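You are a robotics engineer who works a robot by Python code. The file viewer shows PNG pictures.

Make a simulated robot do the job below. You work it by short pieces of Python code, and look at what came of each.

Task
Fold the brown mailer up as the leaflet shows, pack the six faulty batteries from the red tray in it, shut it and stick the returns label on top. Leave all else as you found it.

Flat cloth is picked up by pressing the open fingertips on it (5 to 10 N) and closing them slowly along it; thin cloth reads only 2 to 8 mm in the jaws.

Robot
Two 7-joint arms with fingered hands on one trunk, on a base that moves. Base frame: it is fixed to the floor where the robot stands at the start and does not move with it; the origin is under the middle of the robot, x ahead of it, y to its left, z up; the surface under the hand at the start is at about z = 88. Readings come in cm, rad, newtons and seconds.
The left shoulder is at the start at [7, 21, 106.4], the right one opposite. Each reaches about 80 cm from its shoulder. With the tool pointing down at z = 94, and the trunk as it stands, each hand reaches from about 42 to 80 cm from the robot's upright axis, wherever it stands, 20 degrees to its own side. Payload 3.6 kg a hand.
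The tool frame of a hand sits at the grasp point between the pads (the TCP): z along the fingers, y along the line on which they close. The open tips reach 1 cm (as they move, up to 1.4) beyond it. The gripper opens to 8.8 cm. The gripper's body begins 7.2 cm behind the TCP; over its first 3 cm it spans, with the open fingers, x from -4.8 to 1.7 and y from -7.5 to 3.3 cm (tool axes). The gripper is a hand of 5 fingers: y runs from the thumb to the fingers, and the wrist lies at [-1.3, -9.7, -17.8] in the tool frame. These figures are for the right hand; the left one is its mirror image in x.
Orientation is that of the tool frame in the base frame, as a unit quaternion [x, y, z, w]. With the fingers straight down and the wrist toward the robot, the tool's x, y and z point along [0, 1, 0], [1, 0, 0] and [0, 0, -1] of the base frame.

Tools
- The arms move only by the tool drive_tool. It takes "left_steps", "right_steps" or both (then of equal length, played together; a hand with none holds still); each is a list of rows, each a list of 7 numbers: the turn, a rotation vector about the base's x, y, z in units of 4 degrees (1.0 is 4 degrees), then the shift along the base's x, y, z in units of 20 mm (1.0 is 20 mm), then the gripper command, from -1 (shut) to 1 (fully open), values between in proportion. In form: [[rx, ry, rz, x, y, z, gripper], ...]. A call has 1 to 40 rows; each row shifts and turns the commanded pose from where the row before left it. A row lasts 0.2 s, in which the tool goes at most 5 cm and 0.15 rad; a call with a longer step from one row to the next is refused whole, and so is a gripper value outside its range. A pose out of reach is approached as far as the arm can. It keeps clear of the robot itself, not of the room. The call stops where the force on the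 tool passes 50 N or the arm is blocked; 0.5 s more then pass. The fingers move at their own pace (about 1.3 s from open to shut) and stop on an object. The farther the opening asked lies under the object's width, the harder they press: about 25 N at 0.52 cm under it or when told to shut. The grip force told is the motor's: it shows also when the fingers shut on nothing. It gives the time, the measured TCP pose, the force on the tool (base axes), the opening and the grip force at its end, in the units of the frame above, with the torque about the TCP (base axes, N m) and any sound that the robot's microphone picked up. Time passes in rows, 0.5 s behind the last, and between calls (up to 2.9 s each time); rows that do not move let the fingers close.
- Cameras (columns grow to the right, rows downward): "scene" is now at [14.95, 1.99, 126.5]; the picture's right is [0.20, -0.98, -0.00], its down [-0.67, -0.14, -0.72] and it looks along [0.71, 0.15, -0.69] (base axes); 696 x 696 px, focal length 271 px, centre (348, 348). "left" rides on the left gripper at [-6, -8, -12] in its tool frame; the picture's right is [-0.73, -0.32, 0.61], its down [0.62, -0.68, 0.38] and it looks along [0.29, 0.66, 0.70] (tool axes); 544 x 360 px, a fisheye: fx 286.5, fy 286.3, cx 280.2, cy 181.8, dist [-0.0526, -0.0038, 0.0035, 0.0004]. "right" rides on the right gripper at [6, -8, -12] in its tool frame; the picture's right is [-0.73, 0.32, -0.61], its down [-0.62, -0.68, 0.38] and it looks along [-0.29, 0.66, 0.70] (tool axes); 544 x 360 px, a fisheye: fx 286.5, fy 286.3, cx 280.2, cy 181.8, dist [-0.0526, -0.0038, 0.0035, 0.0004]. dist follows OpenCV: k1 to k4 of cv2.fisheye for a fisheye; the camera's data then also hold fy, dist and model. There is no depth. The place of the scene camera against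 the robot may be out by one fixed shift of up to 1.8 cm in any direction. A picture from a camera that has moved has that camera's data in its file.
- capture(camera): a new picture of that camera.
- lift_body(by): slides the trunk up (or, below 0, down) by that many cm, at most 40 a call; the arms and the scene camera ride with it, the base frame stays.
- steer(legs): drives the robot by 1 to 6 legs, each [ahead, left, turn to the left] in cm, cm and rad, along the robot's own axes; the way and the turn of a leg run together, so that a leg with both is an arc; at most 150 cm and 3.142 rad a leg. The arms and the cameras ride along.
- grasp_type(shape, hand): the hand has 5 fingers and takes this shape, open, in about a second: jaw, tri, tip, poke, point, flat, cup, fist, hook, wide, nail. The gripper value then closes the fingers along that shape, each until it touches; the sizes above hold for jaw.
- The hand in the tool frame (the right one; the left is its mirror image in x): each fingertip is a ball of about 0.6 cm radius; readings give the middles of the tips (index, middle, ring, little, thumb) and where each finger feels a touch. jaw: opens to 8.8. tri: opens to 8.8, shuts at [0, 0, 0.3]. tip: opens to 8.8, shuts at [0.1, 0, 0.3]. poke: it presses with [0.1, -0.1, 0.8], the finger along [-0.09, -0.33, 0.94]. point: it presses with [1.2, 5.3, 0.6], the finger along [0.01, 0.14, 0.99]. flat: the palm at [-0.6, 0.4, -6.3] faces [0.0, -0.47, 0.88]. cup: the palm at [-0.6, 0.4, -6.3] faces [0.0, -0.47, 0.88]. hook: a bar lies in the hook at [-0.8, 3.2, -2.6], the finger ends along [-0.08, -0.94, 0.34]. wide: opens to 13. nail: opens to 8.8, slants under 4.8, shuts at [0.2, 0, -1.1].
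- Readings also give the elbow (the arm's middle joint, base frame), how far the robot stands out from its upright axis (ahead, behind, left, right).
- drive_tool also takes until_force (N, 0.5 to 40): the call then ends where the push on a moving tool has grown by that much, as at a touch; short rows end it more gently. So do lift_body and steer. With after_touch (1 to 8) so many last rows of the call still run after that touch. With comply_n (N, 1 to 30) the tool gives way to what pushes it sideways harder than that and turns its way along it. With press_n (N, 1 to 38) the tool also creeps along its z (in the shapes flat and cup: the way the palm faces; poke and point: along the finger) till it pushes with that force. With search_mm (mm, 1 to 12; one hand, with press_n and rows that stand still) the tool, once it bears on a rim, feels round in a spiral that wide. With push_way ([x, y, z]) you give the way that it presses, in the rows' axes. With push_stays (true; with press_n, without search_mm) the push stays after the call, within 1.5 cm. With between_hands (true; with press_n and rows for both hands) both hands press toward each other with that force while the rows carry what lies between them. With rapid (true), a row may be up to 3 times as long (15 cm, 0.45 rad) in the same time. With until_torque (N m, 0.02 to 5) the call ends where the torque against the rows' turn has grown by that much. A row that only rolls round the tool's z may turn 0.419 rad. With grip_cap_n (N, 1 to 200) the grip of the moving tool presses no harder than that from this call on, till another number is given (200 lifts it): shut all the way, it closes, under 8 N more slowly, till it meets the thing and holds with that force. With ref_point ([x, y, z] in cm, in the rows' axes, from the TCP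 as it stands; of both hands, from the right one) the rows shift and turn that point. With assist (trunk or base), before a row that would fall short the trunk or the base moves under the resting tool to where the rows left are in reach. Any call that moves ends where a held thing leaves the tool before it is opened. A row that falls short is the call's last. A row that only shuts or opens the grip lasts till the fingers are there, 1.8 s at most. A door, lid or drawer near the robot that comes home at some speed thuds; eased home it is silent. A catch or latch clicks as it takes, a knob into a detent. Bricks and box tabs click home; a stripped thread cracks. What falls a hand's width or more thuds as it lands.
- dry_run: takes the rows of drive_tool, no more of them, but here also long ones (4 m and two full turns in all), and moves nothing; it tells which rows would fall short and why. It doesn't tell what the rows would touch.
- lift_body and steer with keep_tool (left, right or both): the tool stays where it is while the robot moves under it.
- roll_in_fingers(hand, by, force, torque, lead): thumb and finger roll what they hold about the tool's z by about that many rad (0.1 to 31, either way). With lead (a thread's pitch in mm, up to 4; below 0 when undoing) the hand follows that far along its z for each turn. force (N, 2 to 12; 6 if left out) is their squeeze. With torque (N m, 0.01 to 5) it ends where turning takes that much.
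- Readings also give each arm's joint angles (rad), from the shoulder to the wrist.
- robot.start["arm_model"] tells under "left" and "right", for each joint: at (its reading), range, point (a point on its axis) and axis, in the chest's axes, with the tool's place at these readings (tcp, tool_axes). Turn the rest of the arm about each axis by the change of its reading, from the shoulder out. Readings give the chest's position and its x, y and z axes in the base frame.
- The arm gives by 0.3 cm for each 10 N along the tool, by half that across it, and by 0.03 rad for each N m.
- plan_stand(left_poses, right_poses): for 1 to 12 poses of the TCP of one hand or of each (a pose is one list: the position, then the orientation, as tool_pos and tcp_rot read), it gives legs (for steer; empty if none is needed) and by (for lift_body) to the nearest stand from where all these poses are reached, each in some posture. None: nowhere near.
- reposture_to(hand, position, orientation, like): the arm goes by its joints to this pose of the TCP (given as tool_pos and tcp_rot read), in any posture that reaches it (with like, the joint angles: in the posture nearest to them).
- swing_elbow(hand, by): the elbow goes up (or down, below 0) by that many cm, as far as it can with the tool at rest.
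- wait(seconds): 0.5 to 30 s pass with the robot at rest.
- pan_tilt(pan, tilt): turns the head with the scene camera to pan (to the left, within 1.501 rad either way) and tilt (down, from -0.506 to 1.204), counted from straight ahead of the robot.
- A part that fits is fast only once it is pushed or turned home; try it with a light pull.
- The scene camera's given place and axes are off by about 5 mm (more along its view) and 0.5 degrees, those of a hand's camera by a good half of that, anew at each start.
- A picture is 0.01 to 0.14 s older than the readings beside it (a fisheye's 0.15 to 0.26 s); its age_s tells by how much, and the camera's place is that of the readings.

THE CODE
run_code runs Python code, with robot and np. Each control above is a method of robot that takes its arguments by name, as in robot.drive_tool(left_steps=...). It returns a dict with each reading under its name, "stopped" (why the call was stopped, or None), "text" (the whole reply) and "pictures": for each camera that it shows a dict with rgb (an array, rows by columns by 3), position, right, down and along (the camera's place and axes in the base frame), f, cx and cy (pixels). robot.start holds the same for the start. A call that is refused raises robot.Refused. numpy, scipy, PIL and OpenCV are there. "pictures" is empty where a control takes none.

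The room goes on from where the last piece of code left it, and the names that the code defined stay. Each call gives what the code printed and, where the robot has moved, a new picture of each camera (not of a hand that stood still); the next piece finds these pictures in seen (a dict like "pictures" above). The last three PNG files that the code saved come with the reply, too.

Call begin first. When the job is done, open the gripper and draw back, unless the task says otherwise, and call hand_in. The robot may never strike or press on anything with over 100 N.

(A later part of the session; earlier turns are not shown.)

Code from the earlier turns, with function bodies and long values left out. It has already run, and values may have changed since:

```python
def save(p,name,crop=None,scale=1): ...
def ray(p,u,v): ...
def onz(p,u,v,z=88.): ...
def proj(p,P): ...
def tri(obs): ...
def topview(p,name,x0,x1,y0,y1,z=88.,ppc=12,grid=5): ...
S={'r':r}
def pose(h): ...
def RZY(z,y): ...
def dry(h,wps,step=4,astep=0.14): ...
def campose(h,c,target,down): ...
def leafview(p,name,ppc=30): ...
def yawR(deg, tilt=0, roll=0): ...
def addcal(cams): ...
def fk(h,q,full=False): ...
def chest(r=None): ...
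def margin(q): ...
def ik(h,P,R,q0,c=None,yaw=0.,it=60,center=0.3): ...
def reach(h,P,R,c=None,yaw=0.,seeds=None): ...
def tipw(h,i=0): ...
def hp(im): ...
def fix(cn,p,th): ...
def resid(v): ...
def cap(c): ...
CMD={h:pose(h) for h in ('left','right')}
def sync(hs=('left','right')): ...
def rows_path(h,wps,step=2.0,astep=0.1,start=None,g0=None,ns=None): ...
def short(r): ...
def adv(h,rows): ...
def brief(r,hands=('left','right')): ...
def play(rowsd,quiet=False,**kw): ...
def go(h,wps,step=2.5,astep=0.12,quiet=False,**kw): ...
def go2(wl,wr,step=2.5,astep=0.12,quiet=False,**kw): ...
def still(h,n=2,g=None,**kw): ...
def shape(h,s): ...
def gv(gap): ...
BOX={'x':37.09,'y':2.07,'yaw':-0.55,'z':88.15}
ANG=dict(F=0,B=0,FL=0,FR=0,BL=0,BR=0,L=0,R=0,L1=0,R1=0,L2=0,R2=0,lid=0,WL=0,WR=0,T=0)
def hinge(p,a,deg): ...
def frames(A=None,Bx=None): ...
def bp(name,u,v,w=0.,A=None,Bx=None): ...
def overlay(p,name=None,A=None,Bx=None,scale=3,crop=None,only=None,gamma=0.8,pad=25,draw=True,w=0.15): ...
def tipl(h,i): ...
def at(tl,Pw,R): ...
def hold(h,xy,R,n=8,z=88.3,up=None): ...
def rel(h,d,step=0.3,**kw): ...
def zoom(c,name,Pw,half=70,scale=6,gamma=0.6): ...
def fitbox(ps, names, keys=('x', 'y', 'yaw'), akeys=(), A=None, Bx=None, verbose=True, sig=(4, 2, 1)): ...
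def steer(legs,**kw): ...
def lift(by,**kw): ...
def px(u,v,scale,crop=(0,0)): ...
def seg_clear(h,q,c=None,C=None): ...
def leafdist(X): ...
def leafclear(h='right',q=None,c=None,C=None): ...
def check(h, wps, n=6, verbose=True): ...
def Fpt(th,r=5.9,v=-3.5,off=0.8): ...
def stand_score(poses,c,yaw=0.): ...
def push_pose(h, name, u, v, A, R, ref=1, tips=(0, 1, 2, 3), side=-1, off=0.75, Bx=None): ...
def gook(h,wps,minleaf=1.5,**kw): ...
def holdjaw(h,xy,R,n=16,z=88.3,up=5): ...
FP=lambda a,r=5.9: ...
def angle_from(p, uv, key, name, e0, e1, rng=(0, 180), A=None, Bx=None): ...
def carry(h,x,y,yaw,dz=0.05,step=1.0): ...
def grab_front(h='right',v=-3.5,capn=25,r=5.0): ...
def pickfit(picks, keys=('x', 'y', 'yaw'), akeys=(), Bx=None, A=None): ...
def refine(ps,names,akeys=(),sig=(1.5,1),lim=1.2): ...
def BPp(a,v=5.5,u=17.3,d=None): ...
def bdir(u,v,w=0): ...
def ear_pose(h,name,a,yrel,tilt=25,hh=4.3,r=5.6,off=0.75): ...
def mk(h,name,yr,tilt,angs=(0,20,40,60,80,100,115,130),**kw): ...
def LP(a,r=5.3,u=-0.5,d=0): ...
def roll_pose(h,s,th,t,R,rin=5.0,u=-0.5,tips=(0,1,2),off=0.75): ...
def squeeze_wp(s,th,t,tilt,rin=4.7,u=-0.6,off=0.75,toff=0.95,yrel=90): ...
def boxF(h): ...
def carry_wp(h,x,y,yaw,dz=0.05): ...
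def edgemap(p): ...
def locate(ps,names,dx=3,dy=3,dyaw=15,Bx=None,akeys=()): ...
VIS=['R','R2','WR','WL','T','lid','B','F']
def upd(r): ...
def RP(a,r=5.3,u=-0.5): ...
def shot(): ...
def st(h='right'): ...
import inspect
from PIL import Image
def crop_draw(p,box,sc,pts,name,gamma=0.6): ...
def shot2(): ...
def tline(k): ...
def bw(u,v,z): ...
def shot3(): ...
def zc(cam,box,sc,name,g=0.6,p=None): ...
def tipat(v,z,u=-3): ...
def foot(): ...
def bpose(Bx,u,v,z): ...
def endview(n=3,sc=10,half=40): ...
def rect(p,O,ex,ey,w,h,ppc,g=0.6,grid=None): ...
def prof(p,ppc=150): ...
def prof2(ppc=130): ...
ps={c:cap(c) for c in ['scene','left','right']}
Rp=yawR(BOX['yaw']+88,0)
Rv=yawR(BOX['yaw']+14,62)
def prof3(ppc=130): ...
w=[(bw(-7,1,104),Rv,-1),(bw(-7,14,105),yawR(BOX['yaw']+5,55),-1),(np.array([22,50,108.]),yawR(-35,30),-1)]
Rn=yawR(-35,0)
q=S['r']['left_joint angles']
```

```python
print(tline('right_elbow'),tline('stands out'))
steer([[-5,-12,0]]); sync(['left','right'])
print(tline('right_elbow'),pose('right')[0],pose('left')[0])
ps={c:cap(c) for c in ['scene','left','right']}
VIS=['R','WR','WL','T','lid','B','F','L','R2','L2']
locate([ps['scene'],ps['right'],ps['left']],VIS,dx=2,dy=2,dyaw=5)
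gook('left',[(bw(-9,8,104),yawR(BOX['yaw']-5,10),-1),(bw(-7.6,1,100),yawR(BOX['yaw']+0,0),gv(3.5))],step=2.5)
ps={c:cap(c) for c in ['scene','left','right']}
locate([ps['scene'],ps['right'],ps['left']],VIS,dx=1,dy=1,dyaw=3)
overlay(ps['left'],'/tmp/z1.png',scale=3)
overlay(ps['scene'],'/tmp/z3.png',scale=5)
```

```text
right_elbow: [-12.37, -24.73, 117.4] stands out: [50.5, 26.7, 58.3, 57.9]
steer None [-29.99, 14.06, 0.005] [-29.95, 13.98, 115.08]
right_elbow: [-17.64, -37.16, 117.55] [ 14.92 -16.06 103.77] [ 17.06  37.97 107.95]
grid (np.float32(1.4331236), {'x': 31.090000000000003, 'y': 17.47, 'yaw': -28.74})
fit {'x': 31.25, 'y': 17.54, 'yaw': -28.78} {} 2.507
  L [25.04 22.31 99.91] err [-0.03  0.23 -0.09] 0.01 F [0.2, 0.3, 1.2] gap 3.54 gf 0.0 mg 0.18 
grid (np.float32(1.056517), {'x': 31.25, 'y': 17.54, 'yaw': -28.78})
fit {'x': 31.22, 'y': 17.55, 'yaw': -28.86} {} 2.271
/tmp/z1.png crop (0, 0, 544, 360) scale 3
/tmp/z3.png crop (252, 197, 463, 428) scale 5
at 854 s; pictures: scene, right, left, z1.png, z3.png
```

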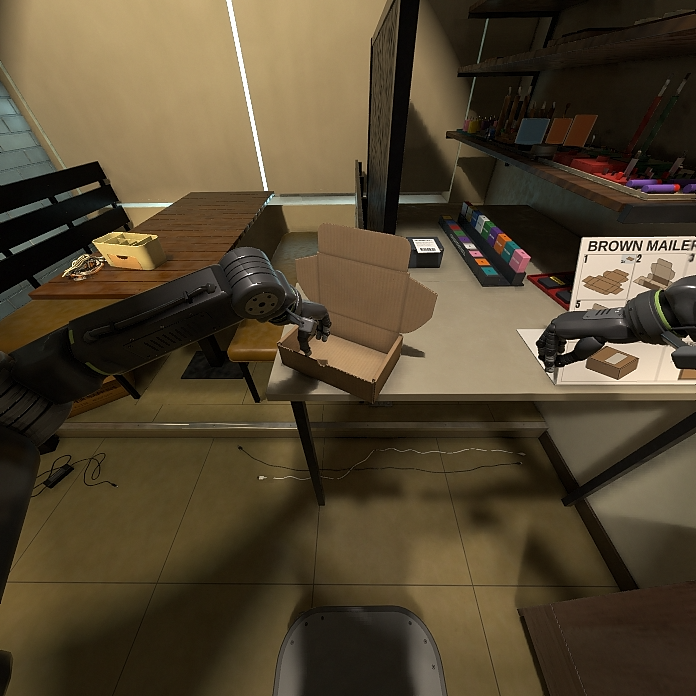

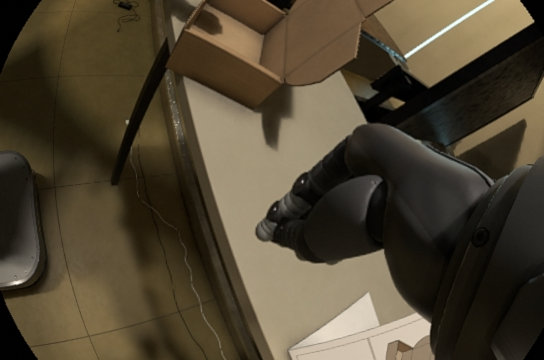

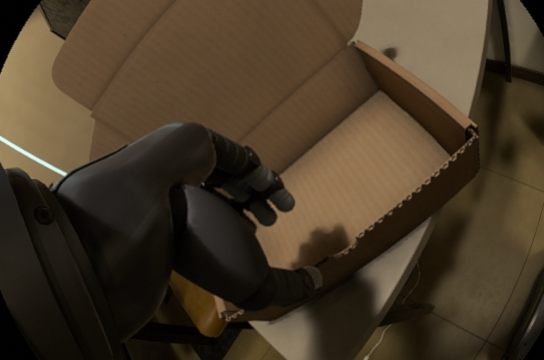

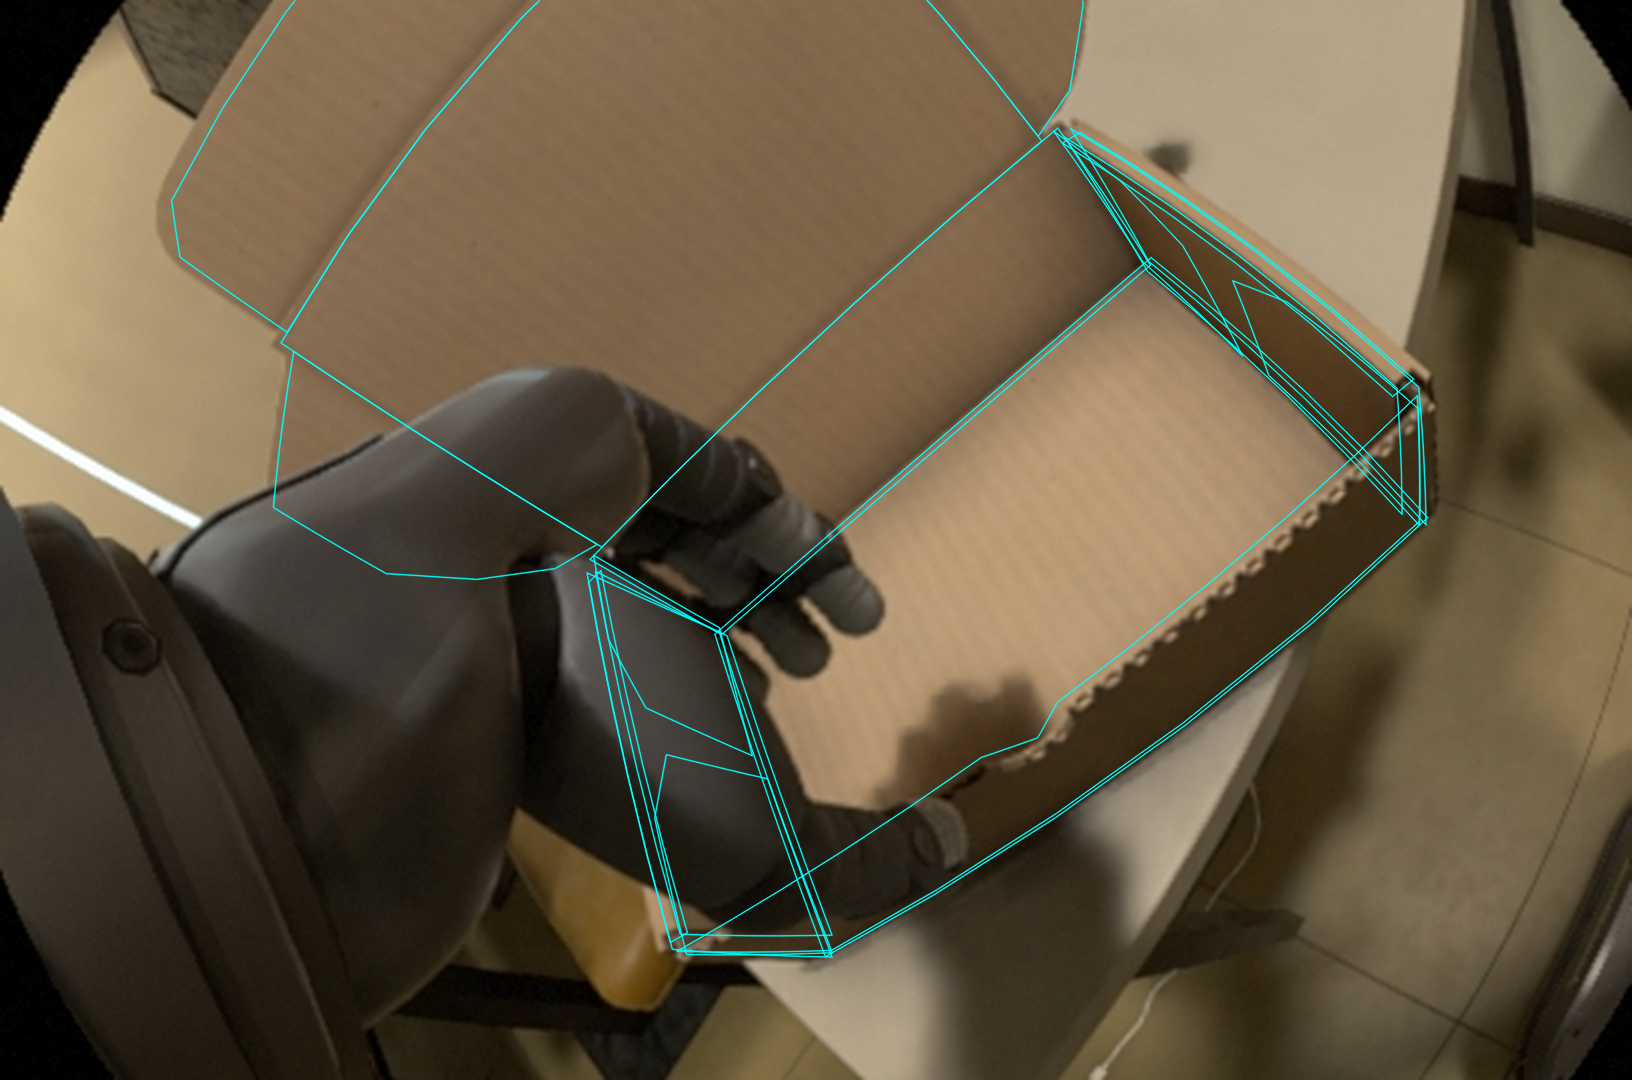

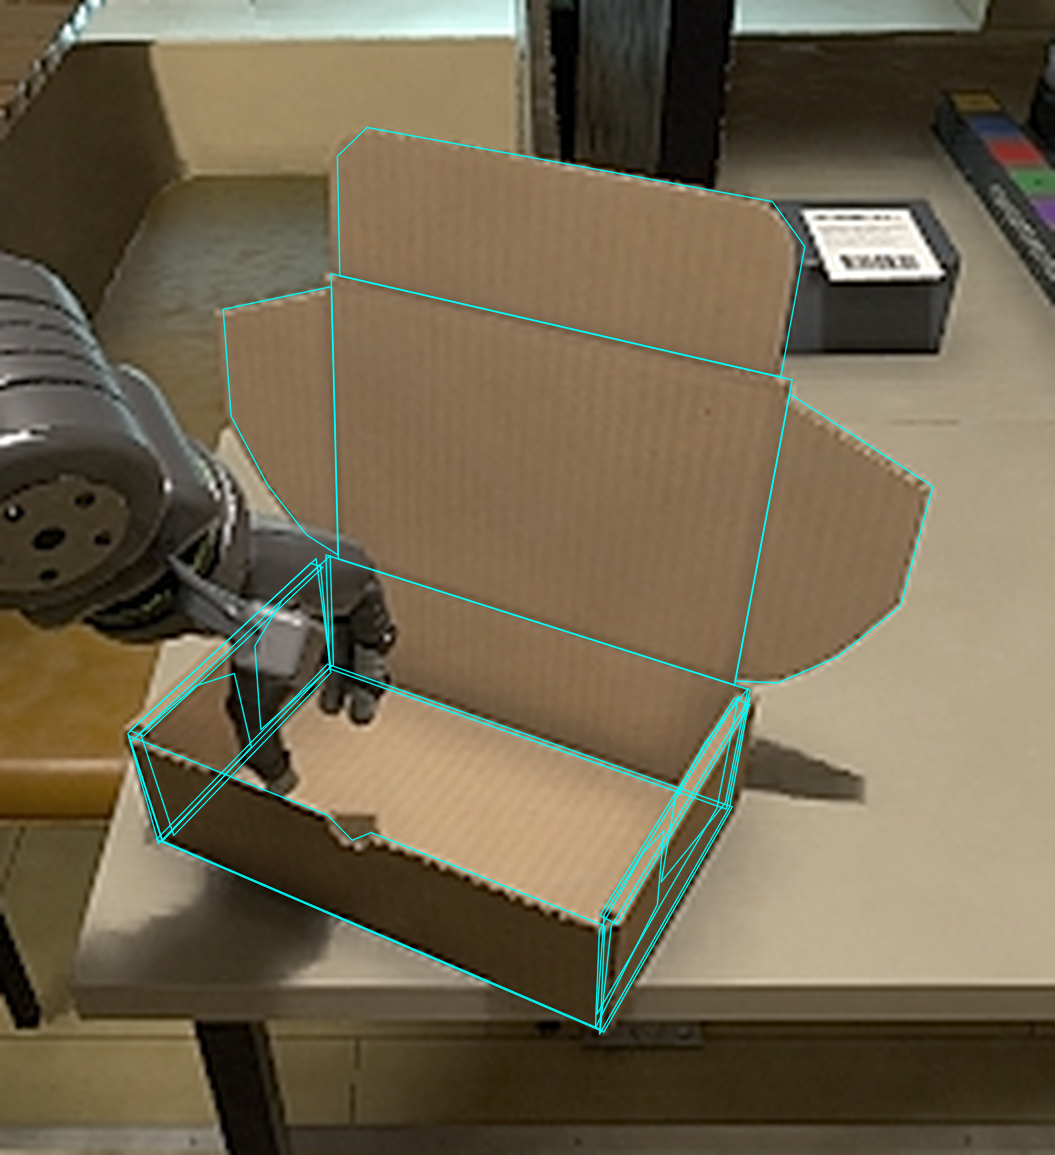

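```python
T=dict(x=37,y=7,yaw=0)
R0=yawR(BOX['yaw'],0)
w=[(bw(-7.55,0,90.6),R0,gv(3.5))]
w2=[(bpose(dict(x=35,y=13,yaw=-15),-7.55,0,90.6),yawR(-13,0),-1),(bpose(T,-7.55,0,90.6),yawR(4,0),-1)]
check('left',[(a,b) for a,b,c in w+w2])
gook('left',w,step=1.2,until_force=6)
still('left',5,-1,grip_cap_n=10)
gook('left',w2,step=0.8,astep=0.04)
ps={c:cap(c) for c in ['scene','left','right']}
BOX.update(T)
locate([ps['scene'],ps['right'],ps['left']],VIS,dx=2,dy=2,dyaw=15)
overlay(ps['scene'],'/tmp/z3.png',scale=5)
```

```text
left margin,leaf,err [(0.22, 46.3, 0.0), (0.24, 38.9, 0.0), (0.14, 28.1, 0.0)] elbow [  7.63  33.74 113.53]
  L [24.49 21.29 90.29] err [-0.12  0.1  -0.31] 0.00 F [-1.0, 0.1, -0.8] gap 3.54 gf 0.1 mg 0.33 
  L [24.47 21.27 90.31] err [-0.14  0.08 -0.29] 0.00 F [0.2, 0.3, 0.4] gap 0.02 gf 9.6 mg 0.33 ('touch', [[-0.49, -0.08, 0.44], [0.86, -0.24, 0.42], [2.43, -0.32, 0.07], [3.6, -0.37, -1.05], [0.01, -0.43, 0.26]])
  L [29.39  7.14 90.36] err [-0.06  0.14 -0.24] 0.00 F [-0.7, 1.6, 0.4] gap 0.02 gf 10.1 mg 0.14 ('touch', [[-0.53, -0.01, 0.34], [0.89, -0.23, 0.31], [2.15, -0.39, 0.01], None, [-0.07, -0.45, 0.17]])
grid (np.float32(0.84004855), {'x': 36.0, 'y': 8.5, 'yaw': 12.0})
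fit {'x': 36.23, 'y': 8.49, 'yaw': 12.53} {} 2.089
/tmp/z3.png crop (270, 187, 463, 400) scale 5
at 868 s; pictures: scene, left, z3.png
```

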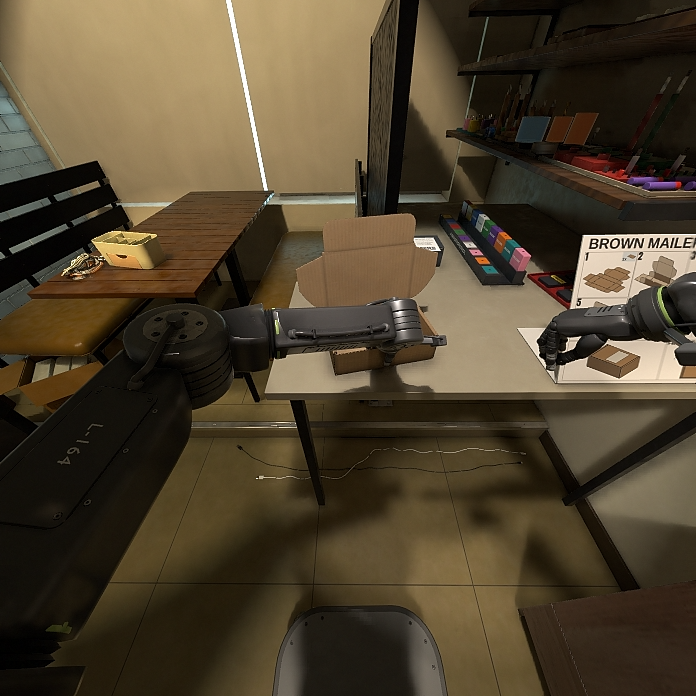

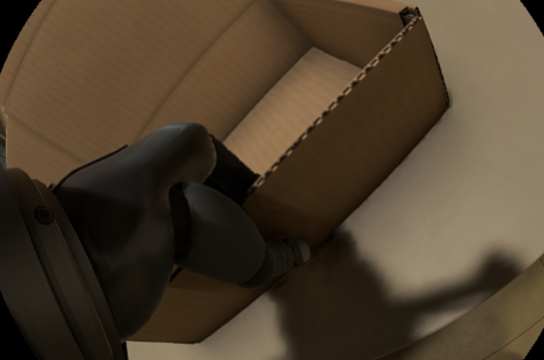

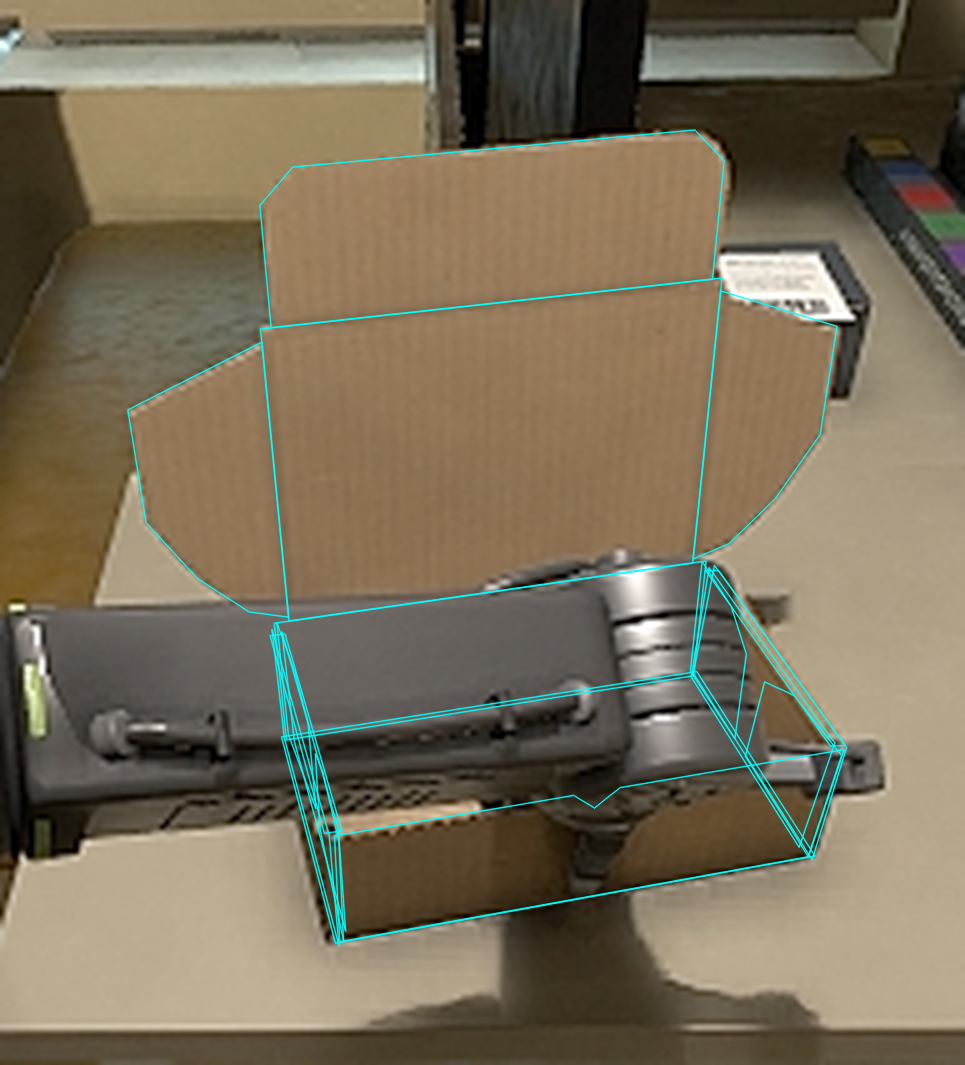

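```python
P=CMD['left'][0].copy()
gook('left',[(P+[0.3,1.5,0],yawR(-22,0),-1)],step=0.8,astep=0.04)
still('left',6,-1,grip_cap_n=20,press_n=7,push_stays=True)
ps={c:cap(c) for c in ['scene','left','right']}
BOX.update(x=36.8,y=7,yaw=-14)
locate([ps['scene'],ps['right'],ps['left']],VIS,dx=2,dy=2,dyaw=12)
Rp=yawR(BOX['yaw']+85,0)
check('right',[(bw(-1,-16,102),Rp),(bw(0.5,-11.3,96),Rp)])
overlay(ps['left'],'/tmp/z1.png',scale=3)
```

```text
L [29.81  8.57 90.45] err [ 0.06  0.07 -0.15] 0.00 F [0.4, 0.7, -0.3] gap 0.02 gf 9.8 mg 0.44 ('touch', [[-0.62, 0.02, 0.39], [0.79, -0.2, 0.37], [2.13, -0.58, 0.09], None, [0.09, -0.41, 0.2]])
  L [29.8   8.62 90.19] err [0. 0. 0.] 0.00 F [0.7, 2.3, 7.1] gap 0.02 gf 20.1 mg 0.44 ('touch', [[-0.6, 0.1, 0.4], [0.86, -0.31, 0.29], [2.26, -0.58, 0.06], None, [0.13, -0.44, 0.14]])
grid (np.float32(1.0442652), {'x': 36.8, 'y': 7.5, 'yaw': -8.0})
fit {'x': 36.82, 'y': 7.59, 'yaw': -7.45} {} 2.258
right margin,leaf,err [(0.11, 8.8, 0.0), (0.13, 8.9, 0.0)] elbow [  6.03 -16.85 116.1 ]
/tmp/z1.png crop (0, 0, 544, 360) scale 3
at 875 s; pictures: scene, left, z1.png
```

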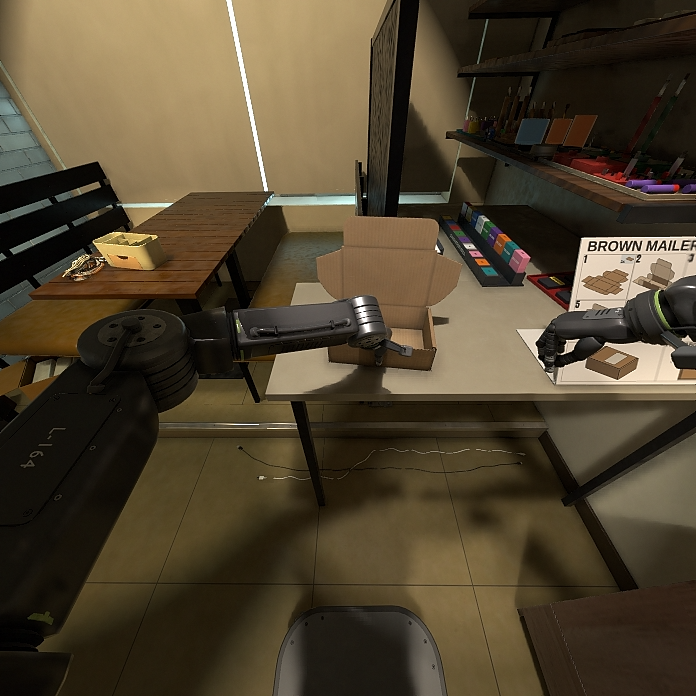

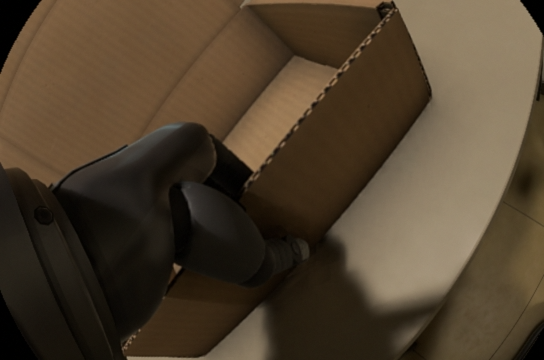

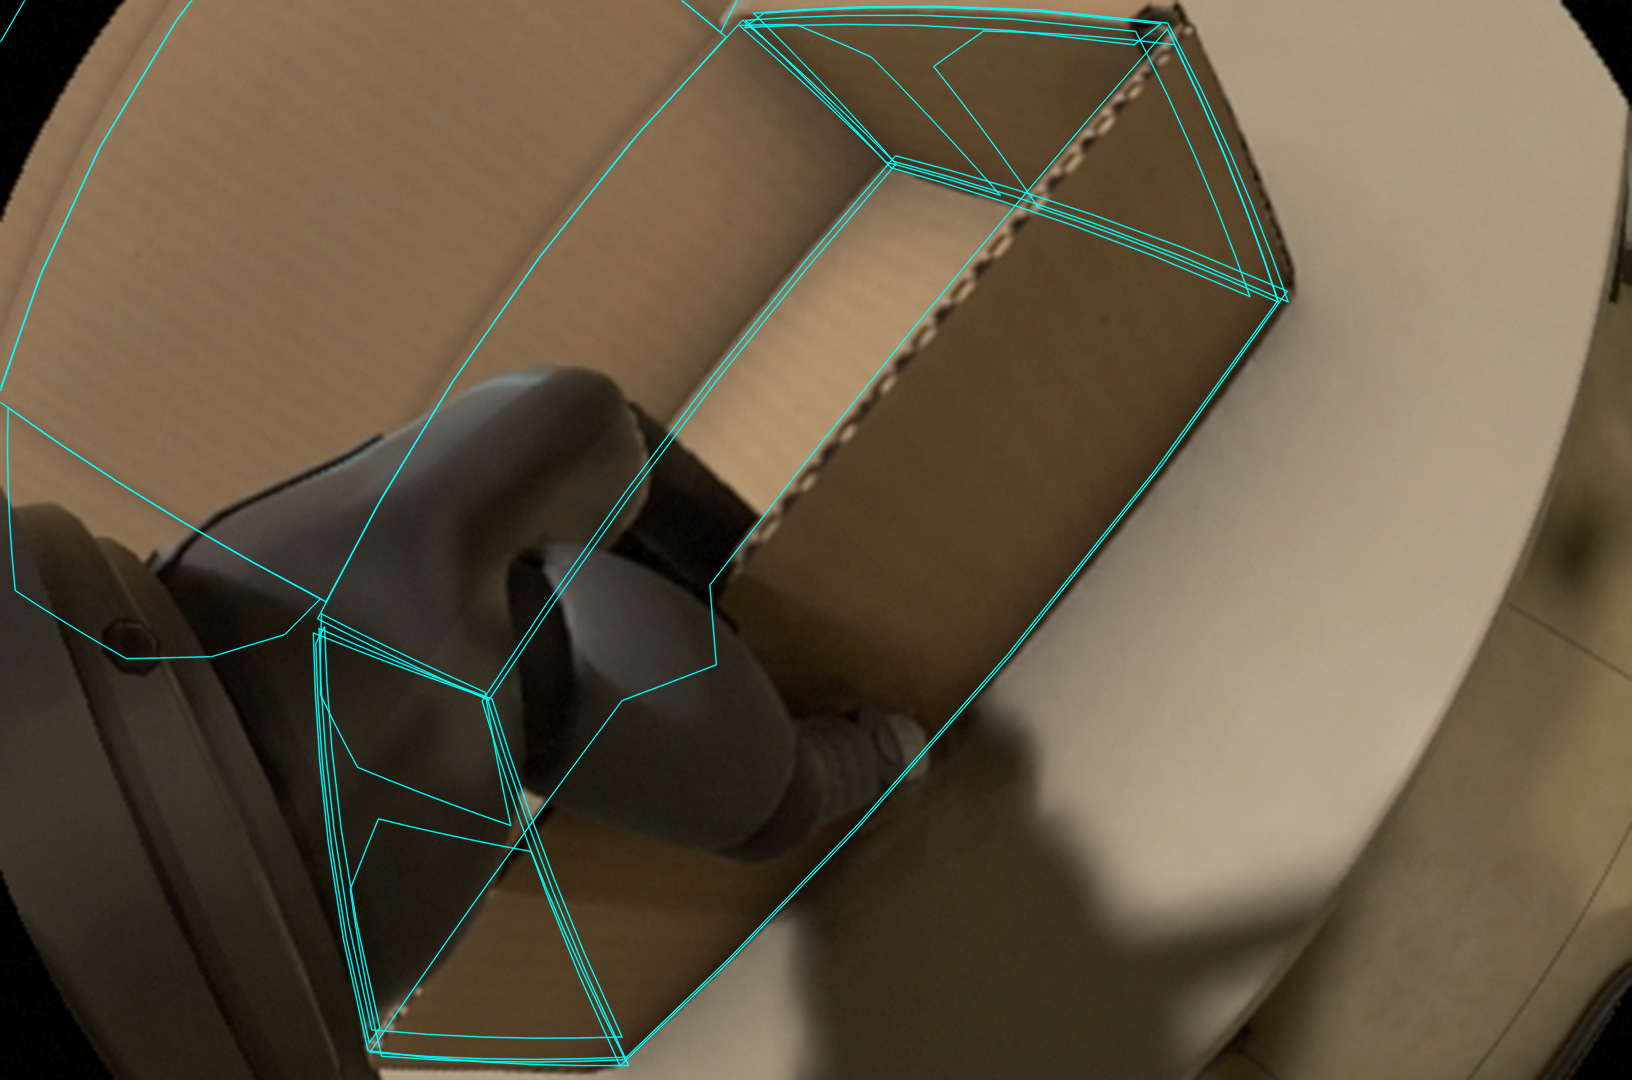

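```python
Rp=yawR(BOX['yaw']+78,0)
gook('right',[(np.array([26,-12,103.]),yawR(55,0),-1),(bw(0.5,-11.3,101),Rp,-1),(bw(0.5,-11.3,97.6),Rp,-1)],step=2.5)
p=cap('right')
a=rect(p,bw(7.5,-9,95.5),-np.array(bdir(0,1,0)),-np.array(bdir(1,0,0)),5,16,70,grid=0.5)
p2=cap('left')
b=rect(p2,bw(7.5,-9,95.5),-np.array(bdir(0,1,0)),-np.array(bdir(1,0,0)),5,16,70,grid=0.5)
Image.fromarray(np.hstack([a,b])).save('/tmp/z1.png')
def inbox(P):
    d=np.array(P)-bw(0,0,0); return np.round([d@bdir(1,0,0),d@bdir(0,1,0),P[2]],2)
print([inbox(tipw('right',i)) for i in range(5)])
```

```text
R [35.74 -3.7  97.69] err [-0.11 -0.02  0.09] 0.00 F [-0.6, 0.3, -0.4] gap 0.03 gf 11.9 mg 0.29 
[array([ -0.16, -11.28,  97.5 ]), array([  1.35, -10.99,  97.29]), array([  2.72, -11.62,  97.69]), array([  3.84, -11.7 ,  98.61]), array([  0.61, -11.13,  97.74])]
at 881 s; pictures: scene, right, z1.png
```

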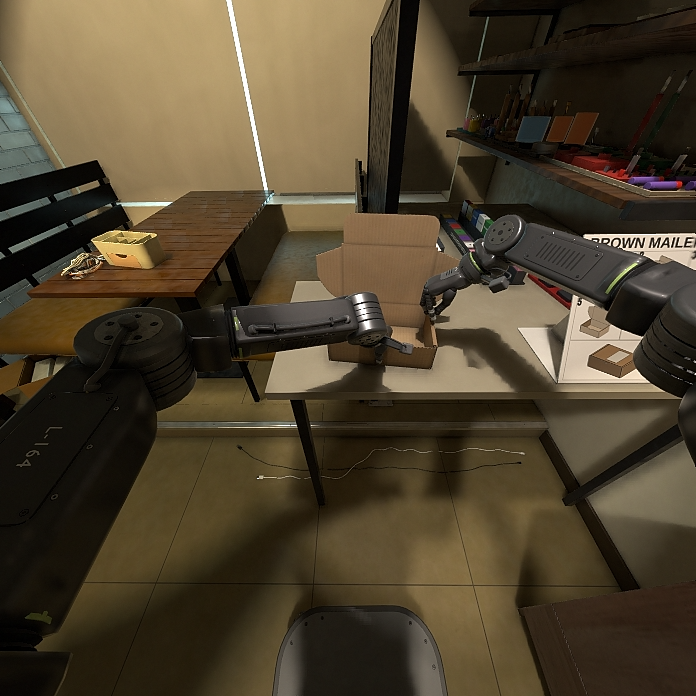

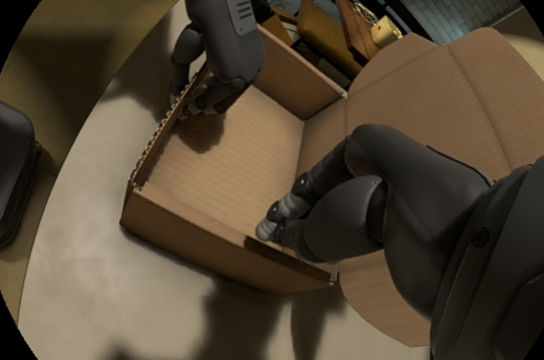

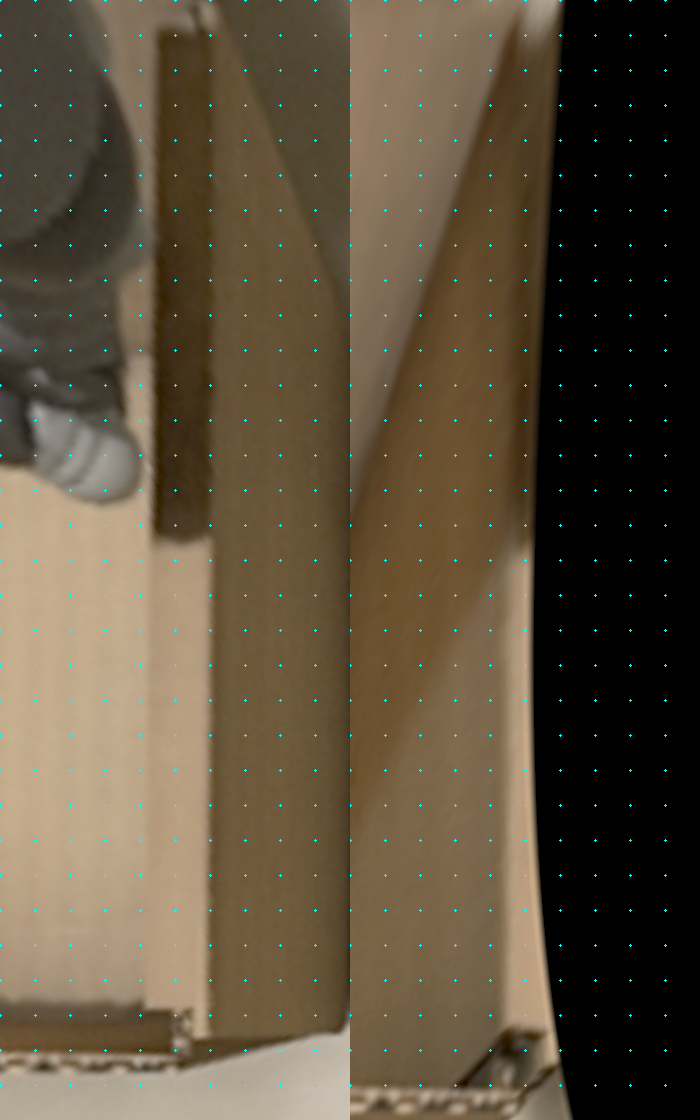

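```python
Rp=yawR(BOX['yaw']+82,0)
go('right',[(bw(0.5,-11.4,97.6),Rp,gv(1.5))],step=0.3,quiet=True); still('right',3,gv(1.5)); still('right',5,-1,grip_cap_n=12)
tips=[inbox(tipw('right',i)) for i in range(5)]; print(tips)
vm=np.mean([tips[0][1],tips[1][1]])
dv=-11.47-vm; print(dv)
v0=-11.4+dv
def rshot():
    p2=cap('left'); return rect(p2,bw(-6.85,-9.5,97.5),-np.array(bdir(0,1,0)),[0,0,-1],3.5,3.5,130,grid=0.5)
ims=[rshot()]
for z in [96.35,96.0,95.7,95.4,95.1,94.85]:
    go('right',[(bw(0.5,v0,z),Rp,-1)],step=0.15)
    print('    ',[inbox(tipw('right',i)) for i in (0,1)],S['r']['left_wrist_force'])
    ims.append(rshot())
    if S['r']['right_wrist_force'][2]>23: break
while len(ims)<8: ims.append(ims[-1]*0)
Image.fromarray(np.vstack([np.hstack(ims[:4]),np.hstack(ims[4:])])).save('/tmp/z1.png')
```

```text
R [35.84 -3.61 97.67] err [0.   0.17 0.07] 0.00 F [1.1, -0.4, 0.1] gap 1.32 gf 0.1 mg 0.21 
  R [35.85 -3.63 97.66] err [0.01 0.15 0.06] 0.00 F [-0.1, 0.7, -0.4] gap 0.0 gf 11.6 mg 0.21 
[array([ -0.07, -10.96,  97.34]), array([  1.31, -11.23,  97.47]), array([  2.85, -11.39,  97.62]), array([  4.15, -11.32,  98.59]), array([  0.57, -11.32,  97.58])]
-0.375
  R [35.66 -4.12 96.33] err [-0.13  0.03 -0.02] 0.00 F [-0.2, 1.3, 1.6] gap 0.0 gf 11.9 mg 0.23 
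     [array([  0.04, -11.47,  95.94]), array([  1.28, -11.71,  96.07])] [-0.1, -2.2, 7.2]
  R [35.71 -3.92 96.37] err [-0.08  0.23  0.37] 0.01 F [2.6, 0.8, 7.0] gap 0.0 gf 12.1 mg 0.23 
     [array([ -0.18, -11.25,  95.93]), array([  1.32, -11.54,  96.09])] [0.1, -1.0, 6.2]
  R [35.73 -3.9  96.36] err [-0.06  0.25  0.66] 0.01 F [1.7, 1.1, 10.5] gap 0.0 gf 12.3 mg 0.23 
     [array([ -0.13, -11.21,  96.02]), array([  1.34, -11.52,  96.08])] [1.4, -1.3, 5.7]
  R [35.84 -3.99 96.34] err [0.05 0.16 0.94] 0.01 F [3.5, 1.2, 17.0] gap 0.0 gf 12.2 mg 0.23 ('touch', [[0.63, 0.2, 0.61], None, None, None, None])
     [array([  0.05, -11.43,  96.09]), array([  1.46, -11.59,  96.06])] [1.7, -1.1, 6.4]
  R [35.84 -3.96 96.3 ] err [0.05 0.19 1.2 ] 0.01 F [4.9, 0.4, 22.6] gap 0.0 gf 12.6 mg 0.23 ('touch', [[0.49, 0.12, 0.59], None, None, None, None])
     [array([  0.05, -11.4 ,  96.05]), array([  1.4 , -11.73,  96.21])] [3.7, -1.2, 6.2]
  R [35.71 -3.79 96.25] err [-0.08  0.36  1.4 ] 0.01 F [0.2, 1.5, 26.4] gap 0.0 gf 7.2 mg 0.24 ('touch', [[0.37, 0.11, 0.54], None, None, None, None])
     [array([ -0.11, -11.28,  95.97]), array([  1.3 , -11.59,  96.06])] [5.1, -0.9, 6.4]
at 894 s; pictures: scene, right, z1.png
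```

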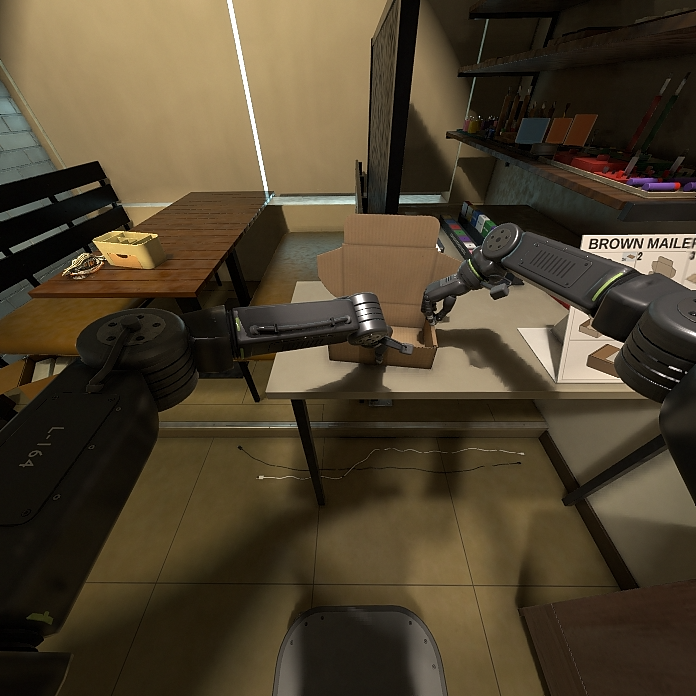

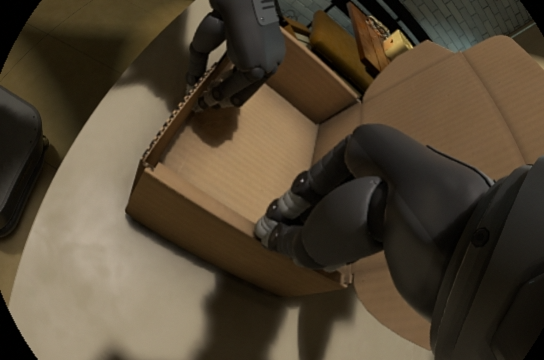

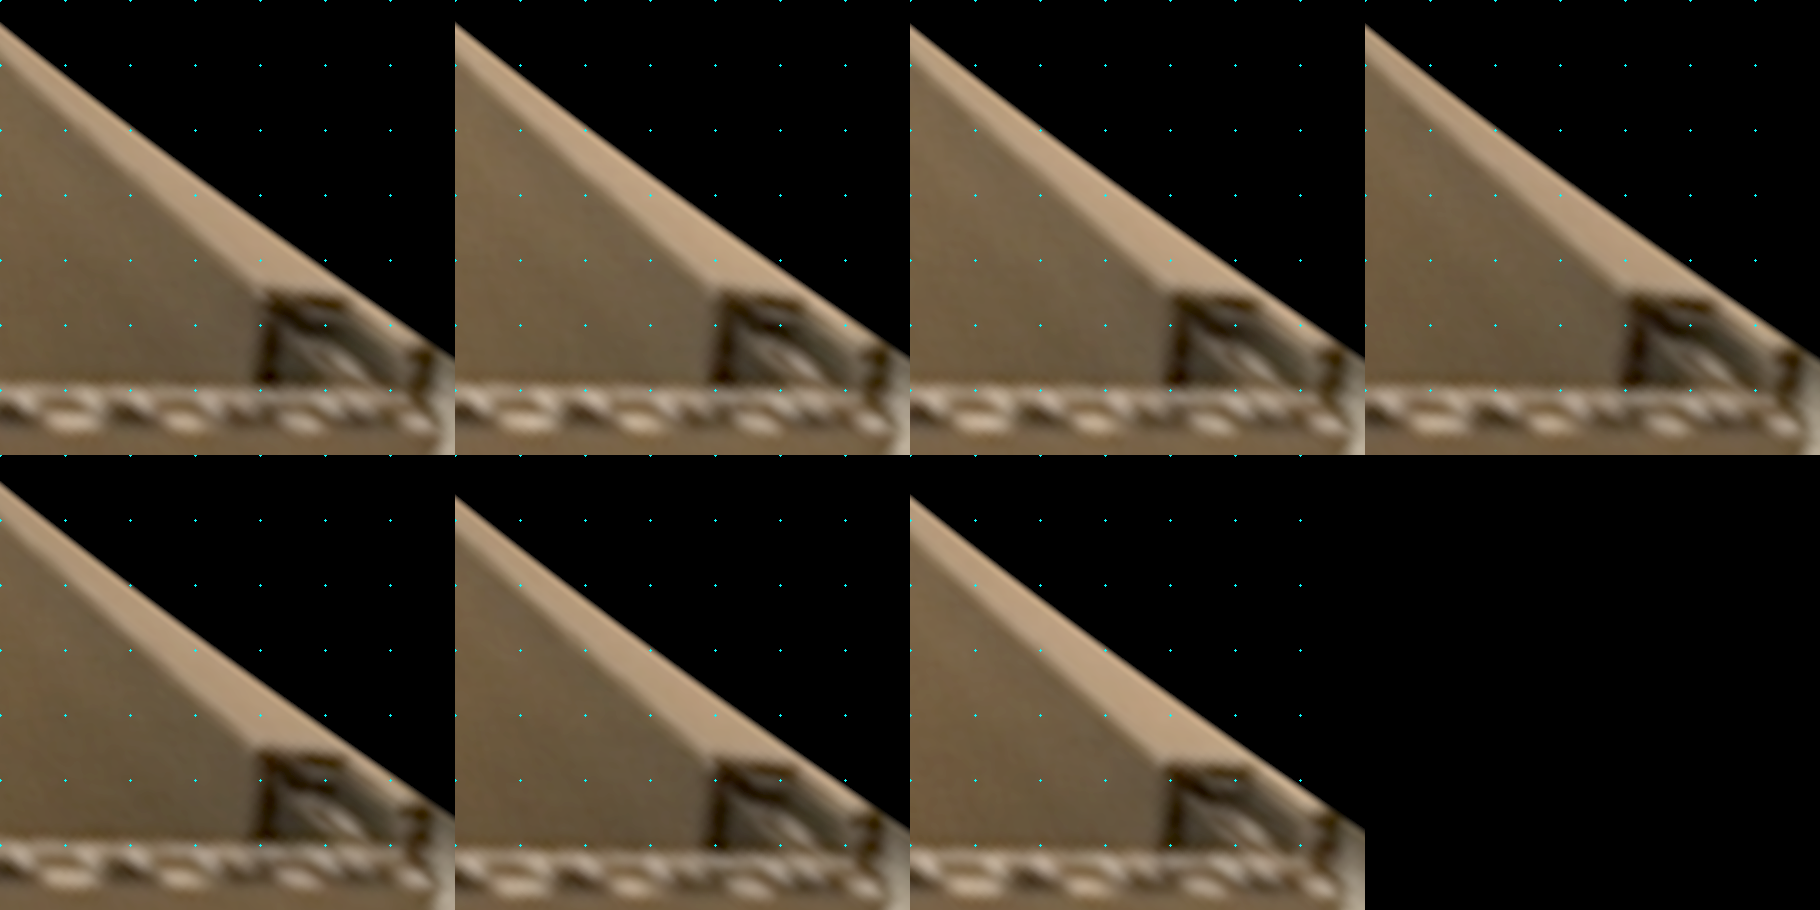

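```python
ims=[]
for k in range(2):
    upd(robot.wait(seconds=5)); ims.append(rshot()); print(S['r']['right_wrist_force'],[inbox(tipw('right',i)) for i in (0,1)])
go('right',[(bw(0.5,v0,97.5),Rp,-1)],step=0.15); ims.append(rshot())
Image.fromarray(np.hstack(ims)).save('/tmp/z1.png')
```

```text
[-3.3, 0.6, 25.0] [array([ -0.25, -11.42,  95.73]), array([  1.16, -11.72,  95.83])]
[-1.9, 0.3, 25.5] [array([ -0.25, -11.42,  95.73]), array([  1.16, -11.72,  95.83])]
  R [35.84 -4.06 97.47] err [ 0.05  0.09 -0.03] 0.00 F [0.6, -0.6, 0.0] gap 0.0 gf 11.8 mg 0.21
at 909 s; pictures: scene, right, z1.png
```

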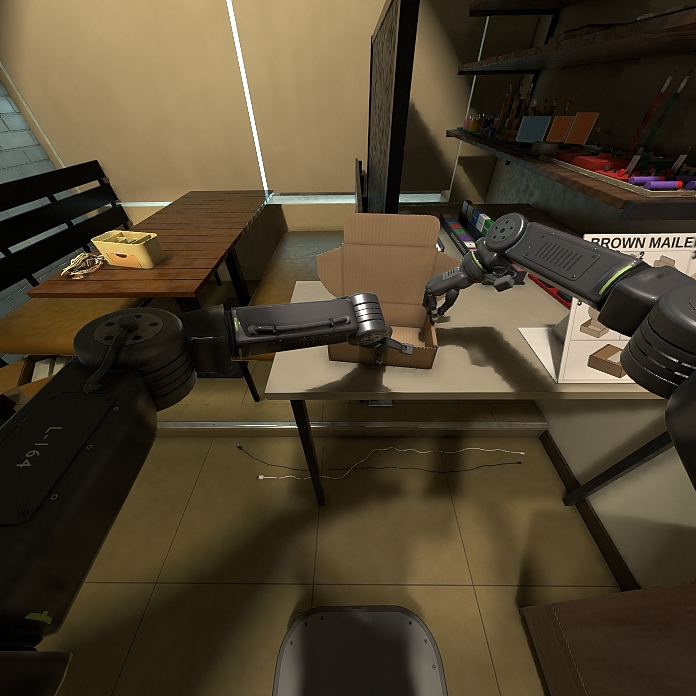

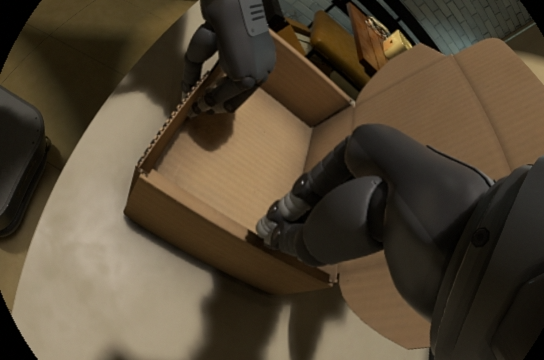

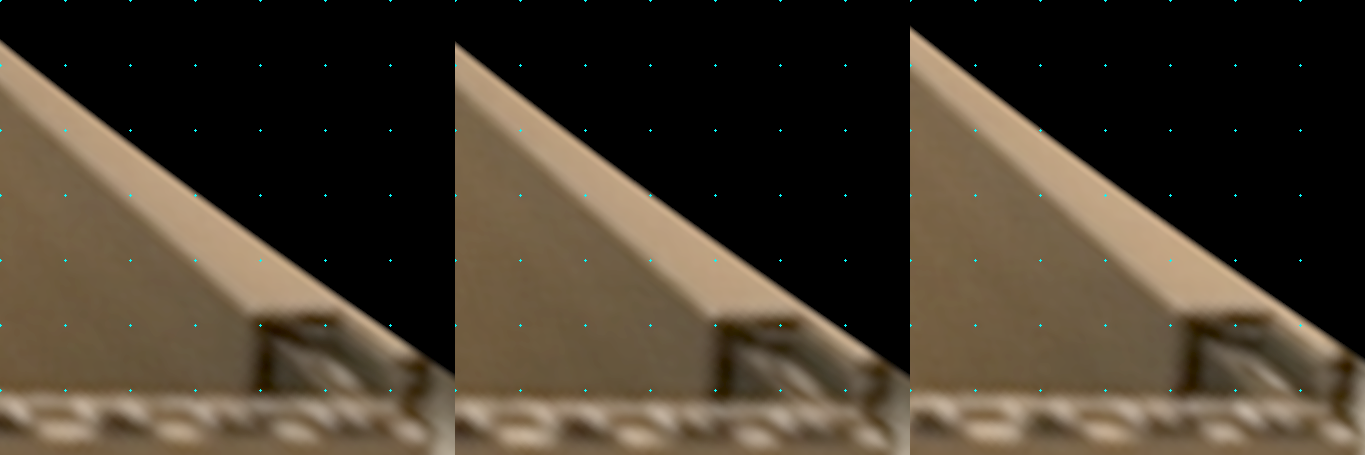

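```python
ANG.update(R=89,R1=92,R2=88)
gook('right',[(bw(-1,-13,103),Rp,-1),(np.array([24,-12,106.]),yawR(45,0),-1)],step=2.5)
still('left',5,gv(3.5)); 
rel('left',[0,0,1.5],step=0.5); sync(['left'])
rel('left',[0,0,10],step=1.5)
gook('left',[(np.array([22,30,106.]),yawR(-30,0),gv(3.5))],step=3)
r=robot.pan_tilt(pan=-0.6,tilt=0.7); upd(r)
p=cap('scene')
im=Image.fromarray(p['rgb']).resize((1392,1392),Image.LANCZOS); im.save('/tmp/z1.png')
```

```text
R [ 23.76 -11.84 106.03] err [-0.24  0.16  0.03] 0.00 F [0.1, 0.1, -0.7] gap 0.0 gf 12.1 mg 0.44 
  L [29.79  8.61 89.93] err [-0.01 -0.01 -0.26] 0.00 F [-0.6, 0.2, 0.9] gap 3.47 gf 0.0 mg 0.43 
  L [29.72  8.66 91.41] err [-0.08  0.04 -0.28] 0.00 F [-0.3, 0.0, 0.1] gap 3.46 gf 0.1 mg 0.41 
  L [ 29.73   8.38 101.47] err [ 0.01 -0.28  0.06] 0.00 F [-0.3, -0.7, 0.6] gap 3.46 gf 0.1 mg 0.28 
  L [ 22.    29.83 105.97] err [ 0.   -0.17 -0.03] 0.01 F [0.1, 0.3, -0.6] gap 3.46 gf 0.1 mg 0.28
at 924 s; pictures: scene, right, left, z1.png
```

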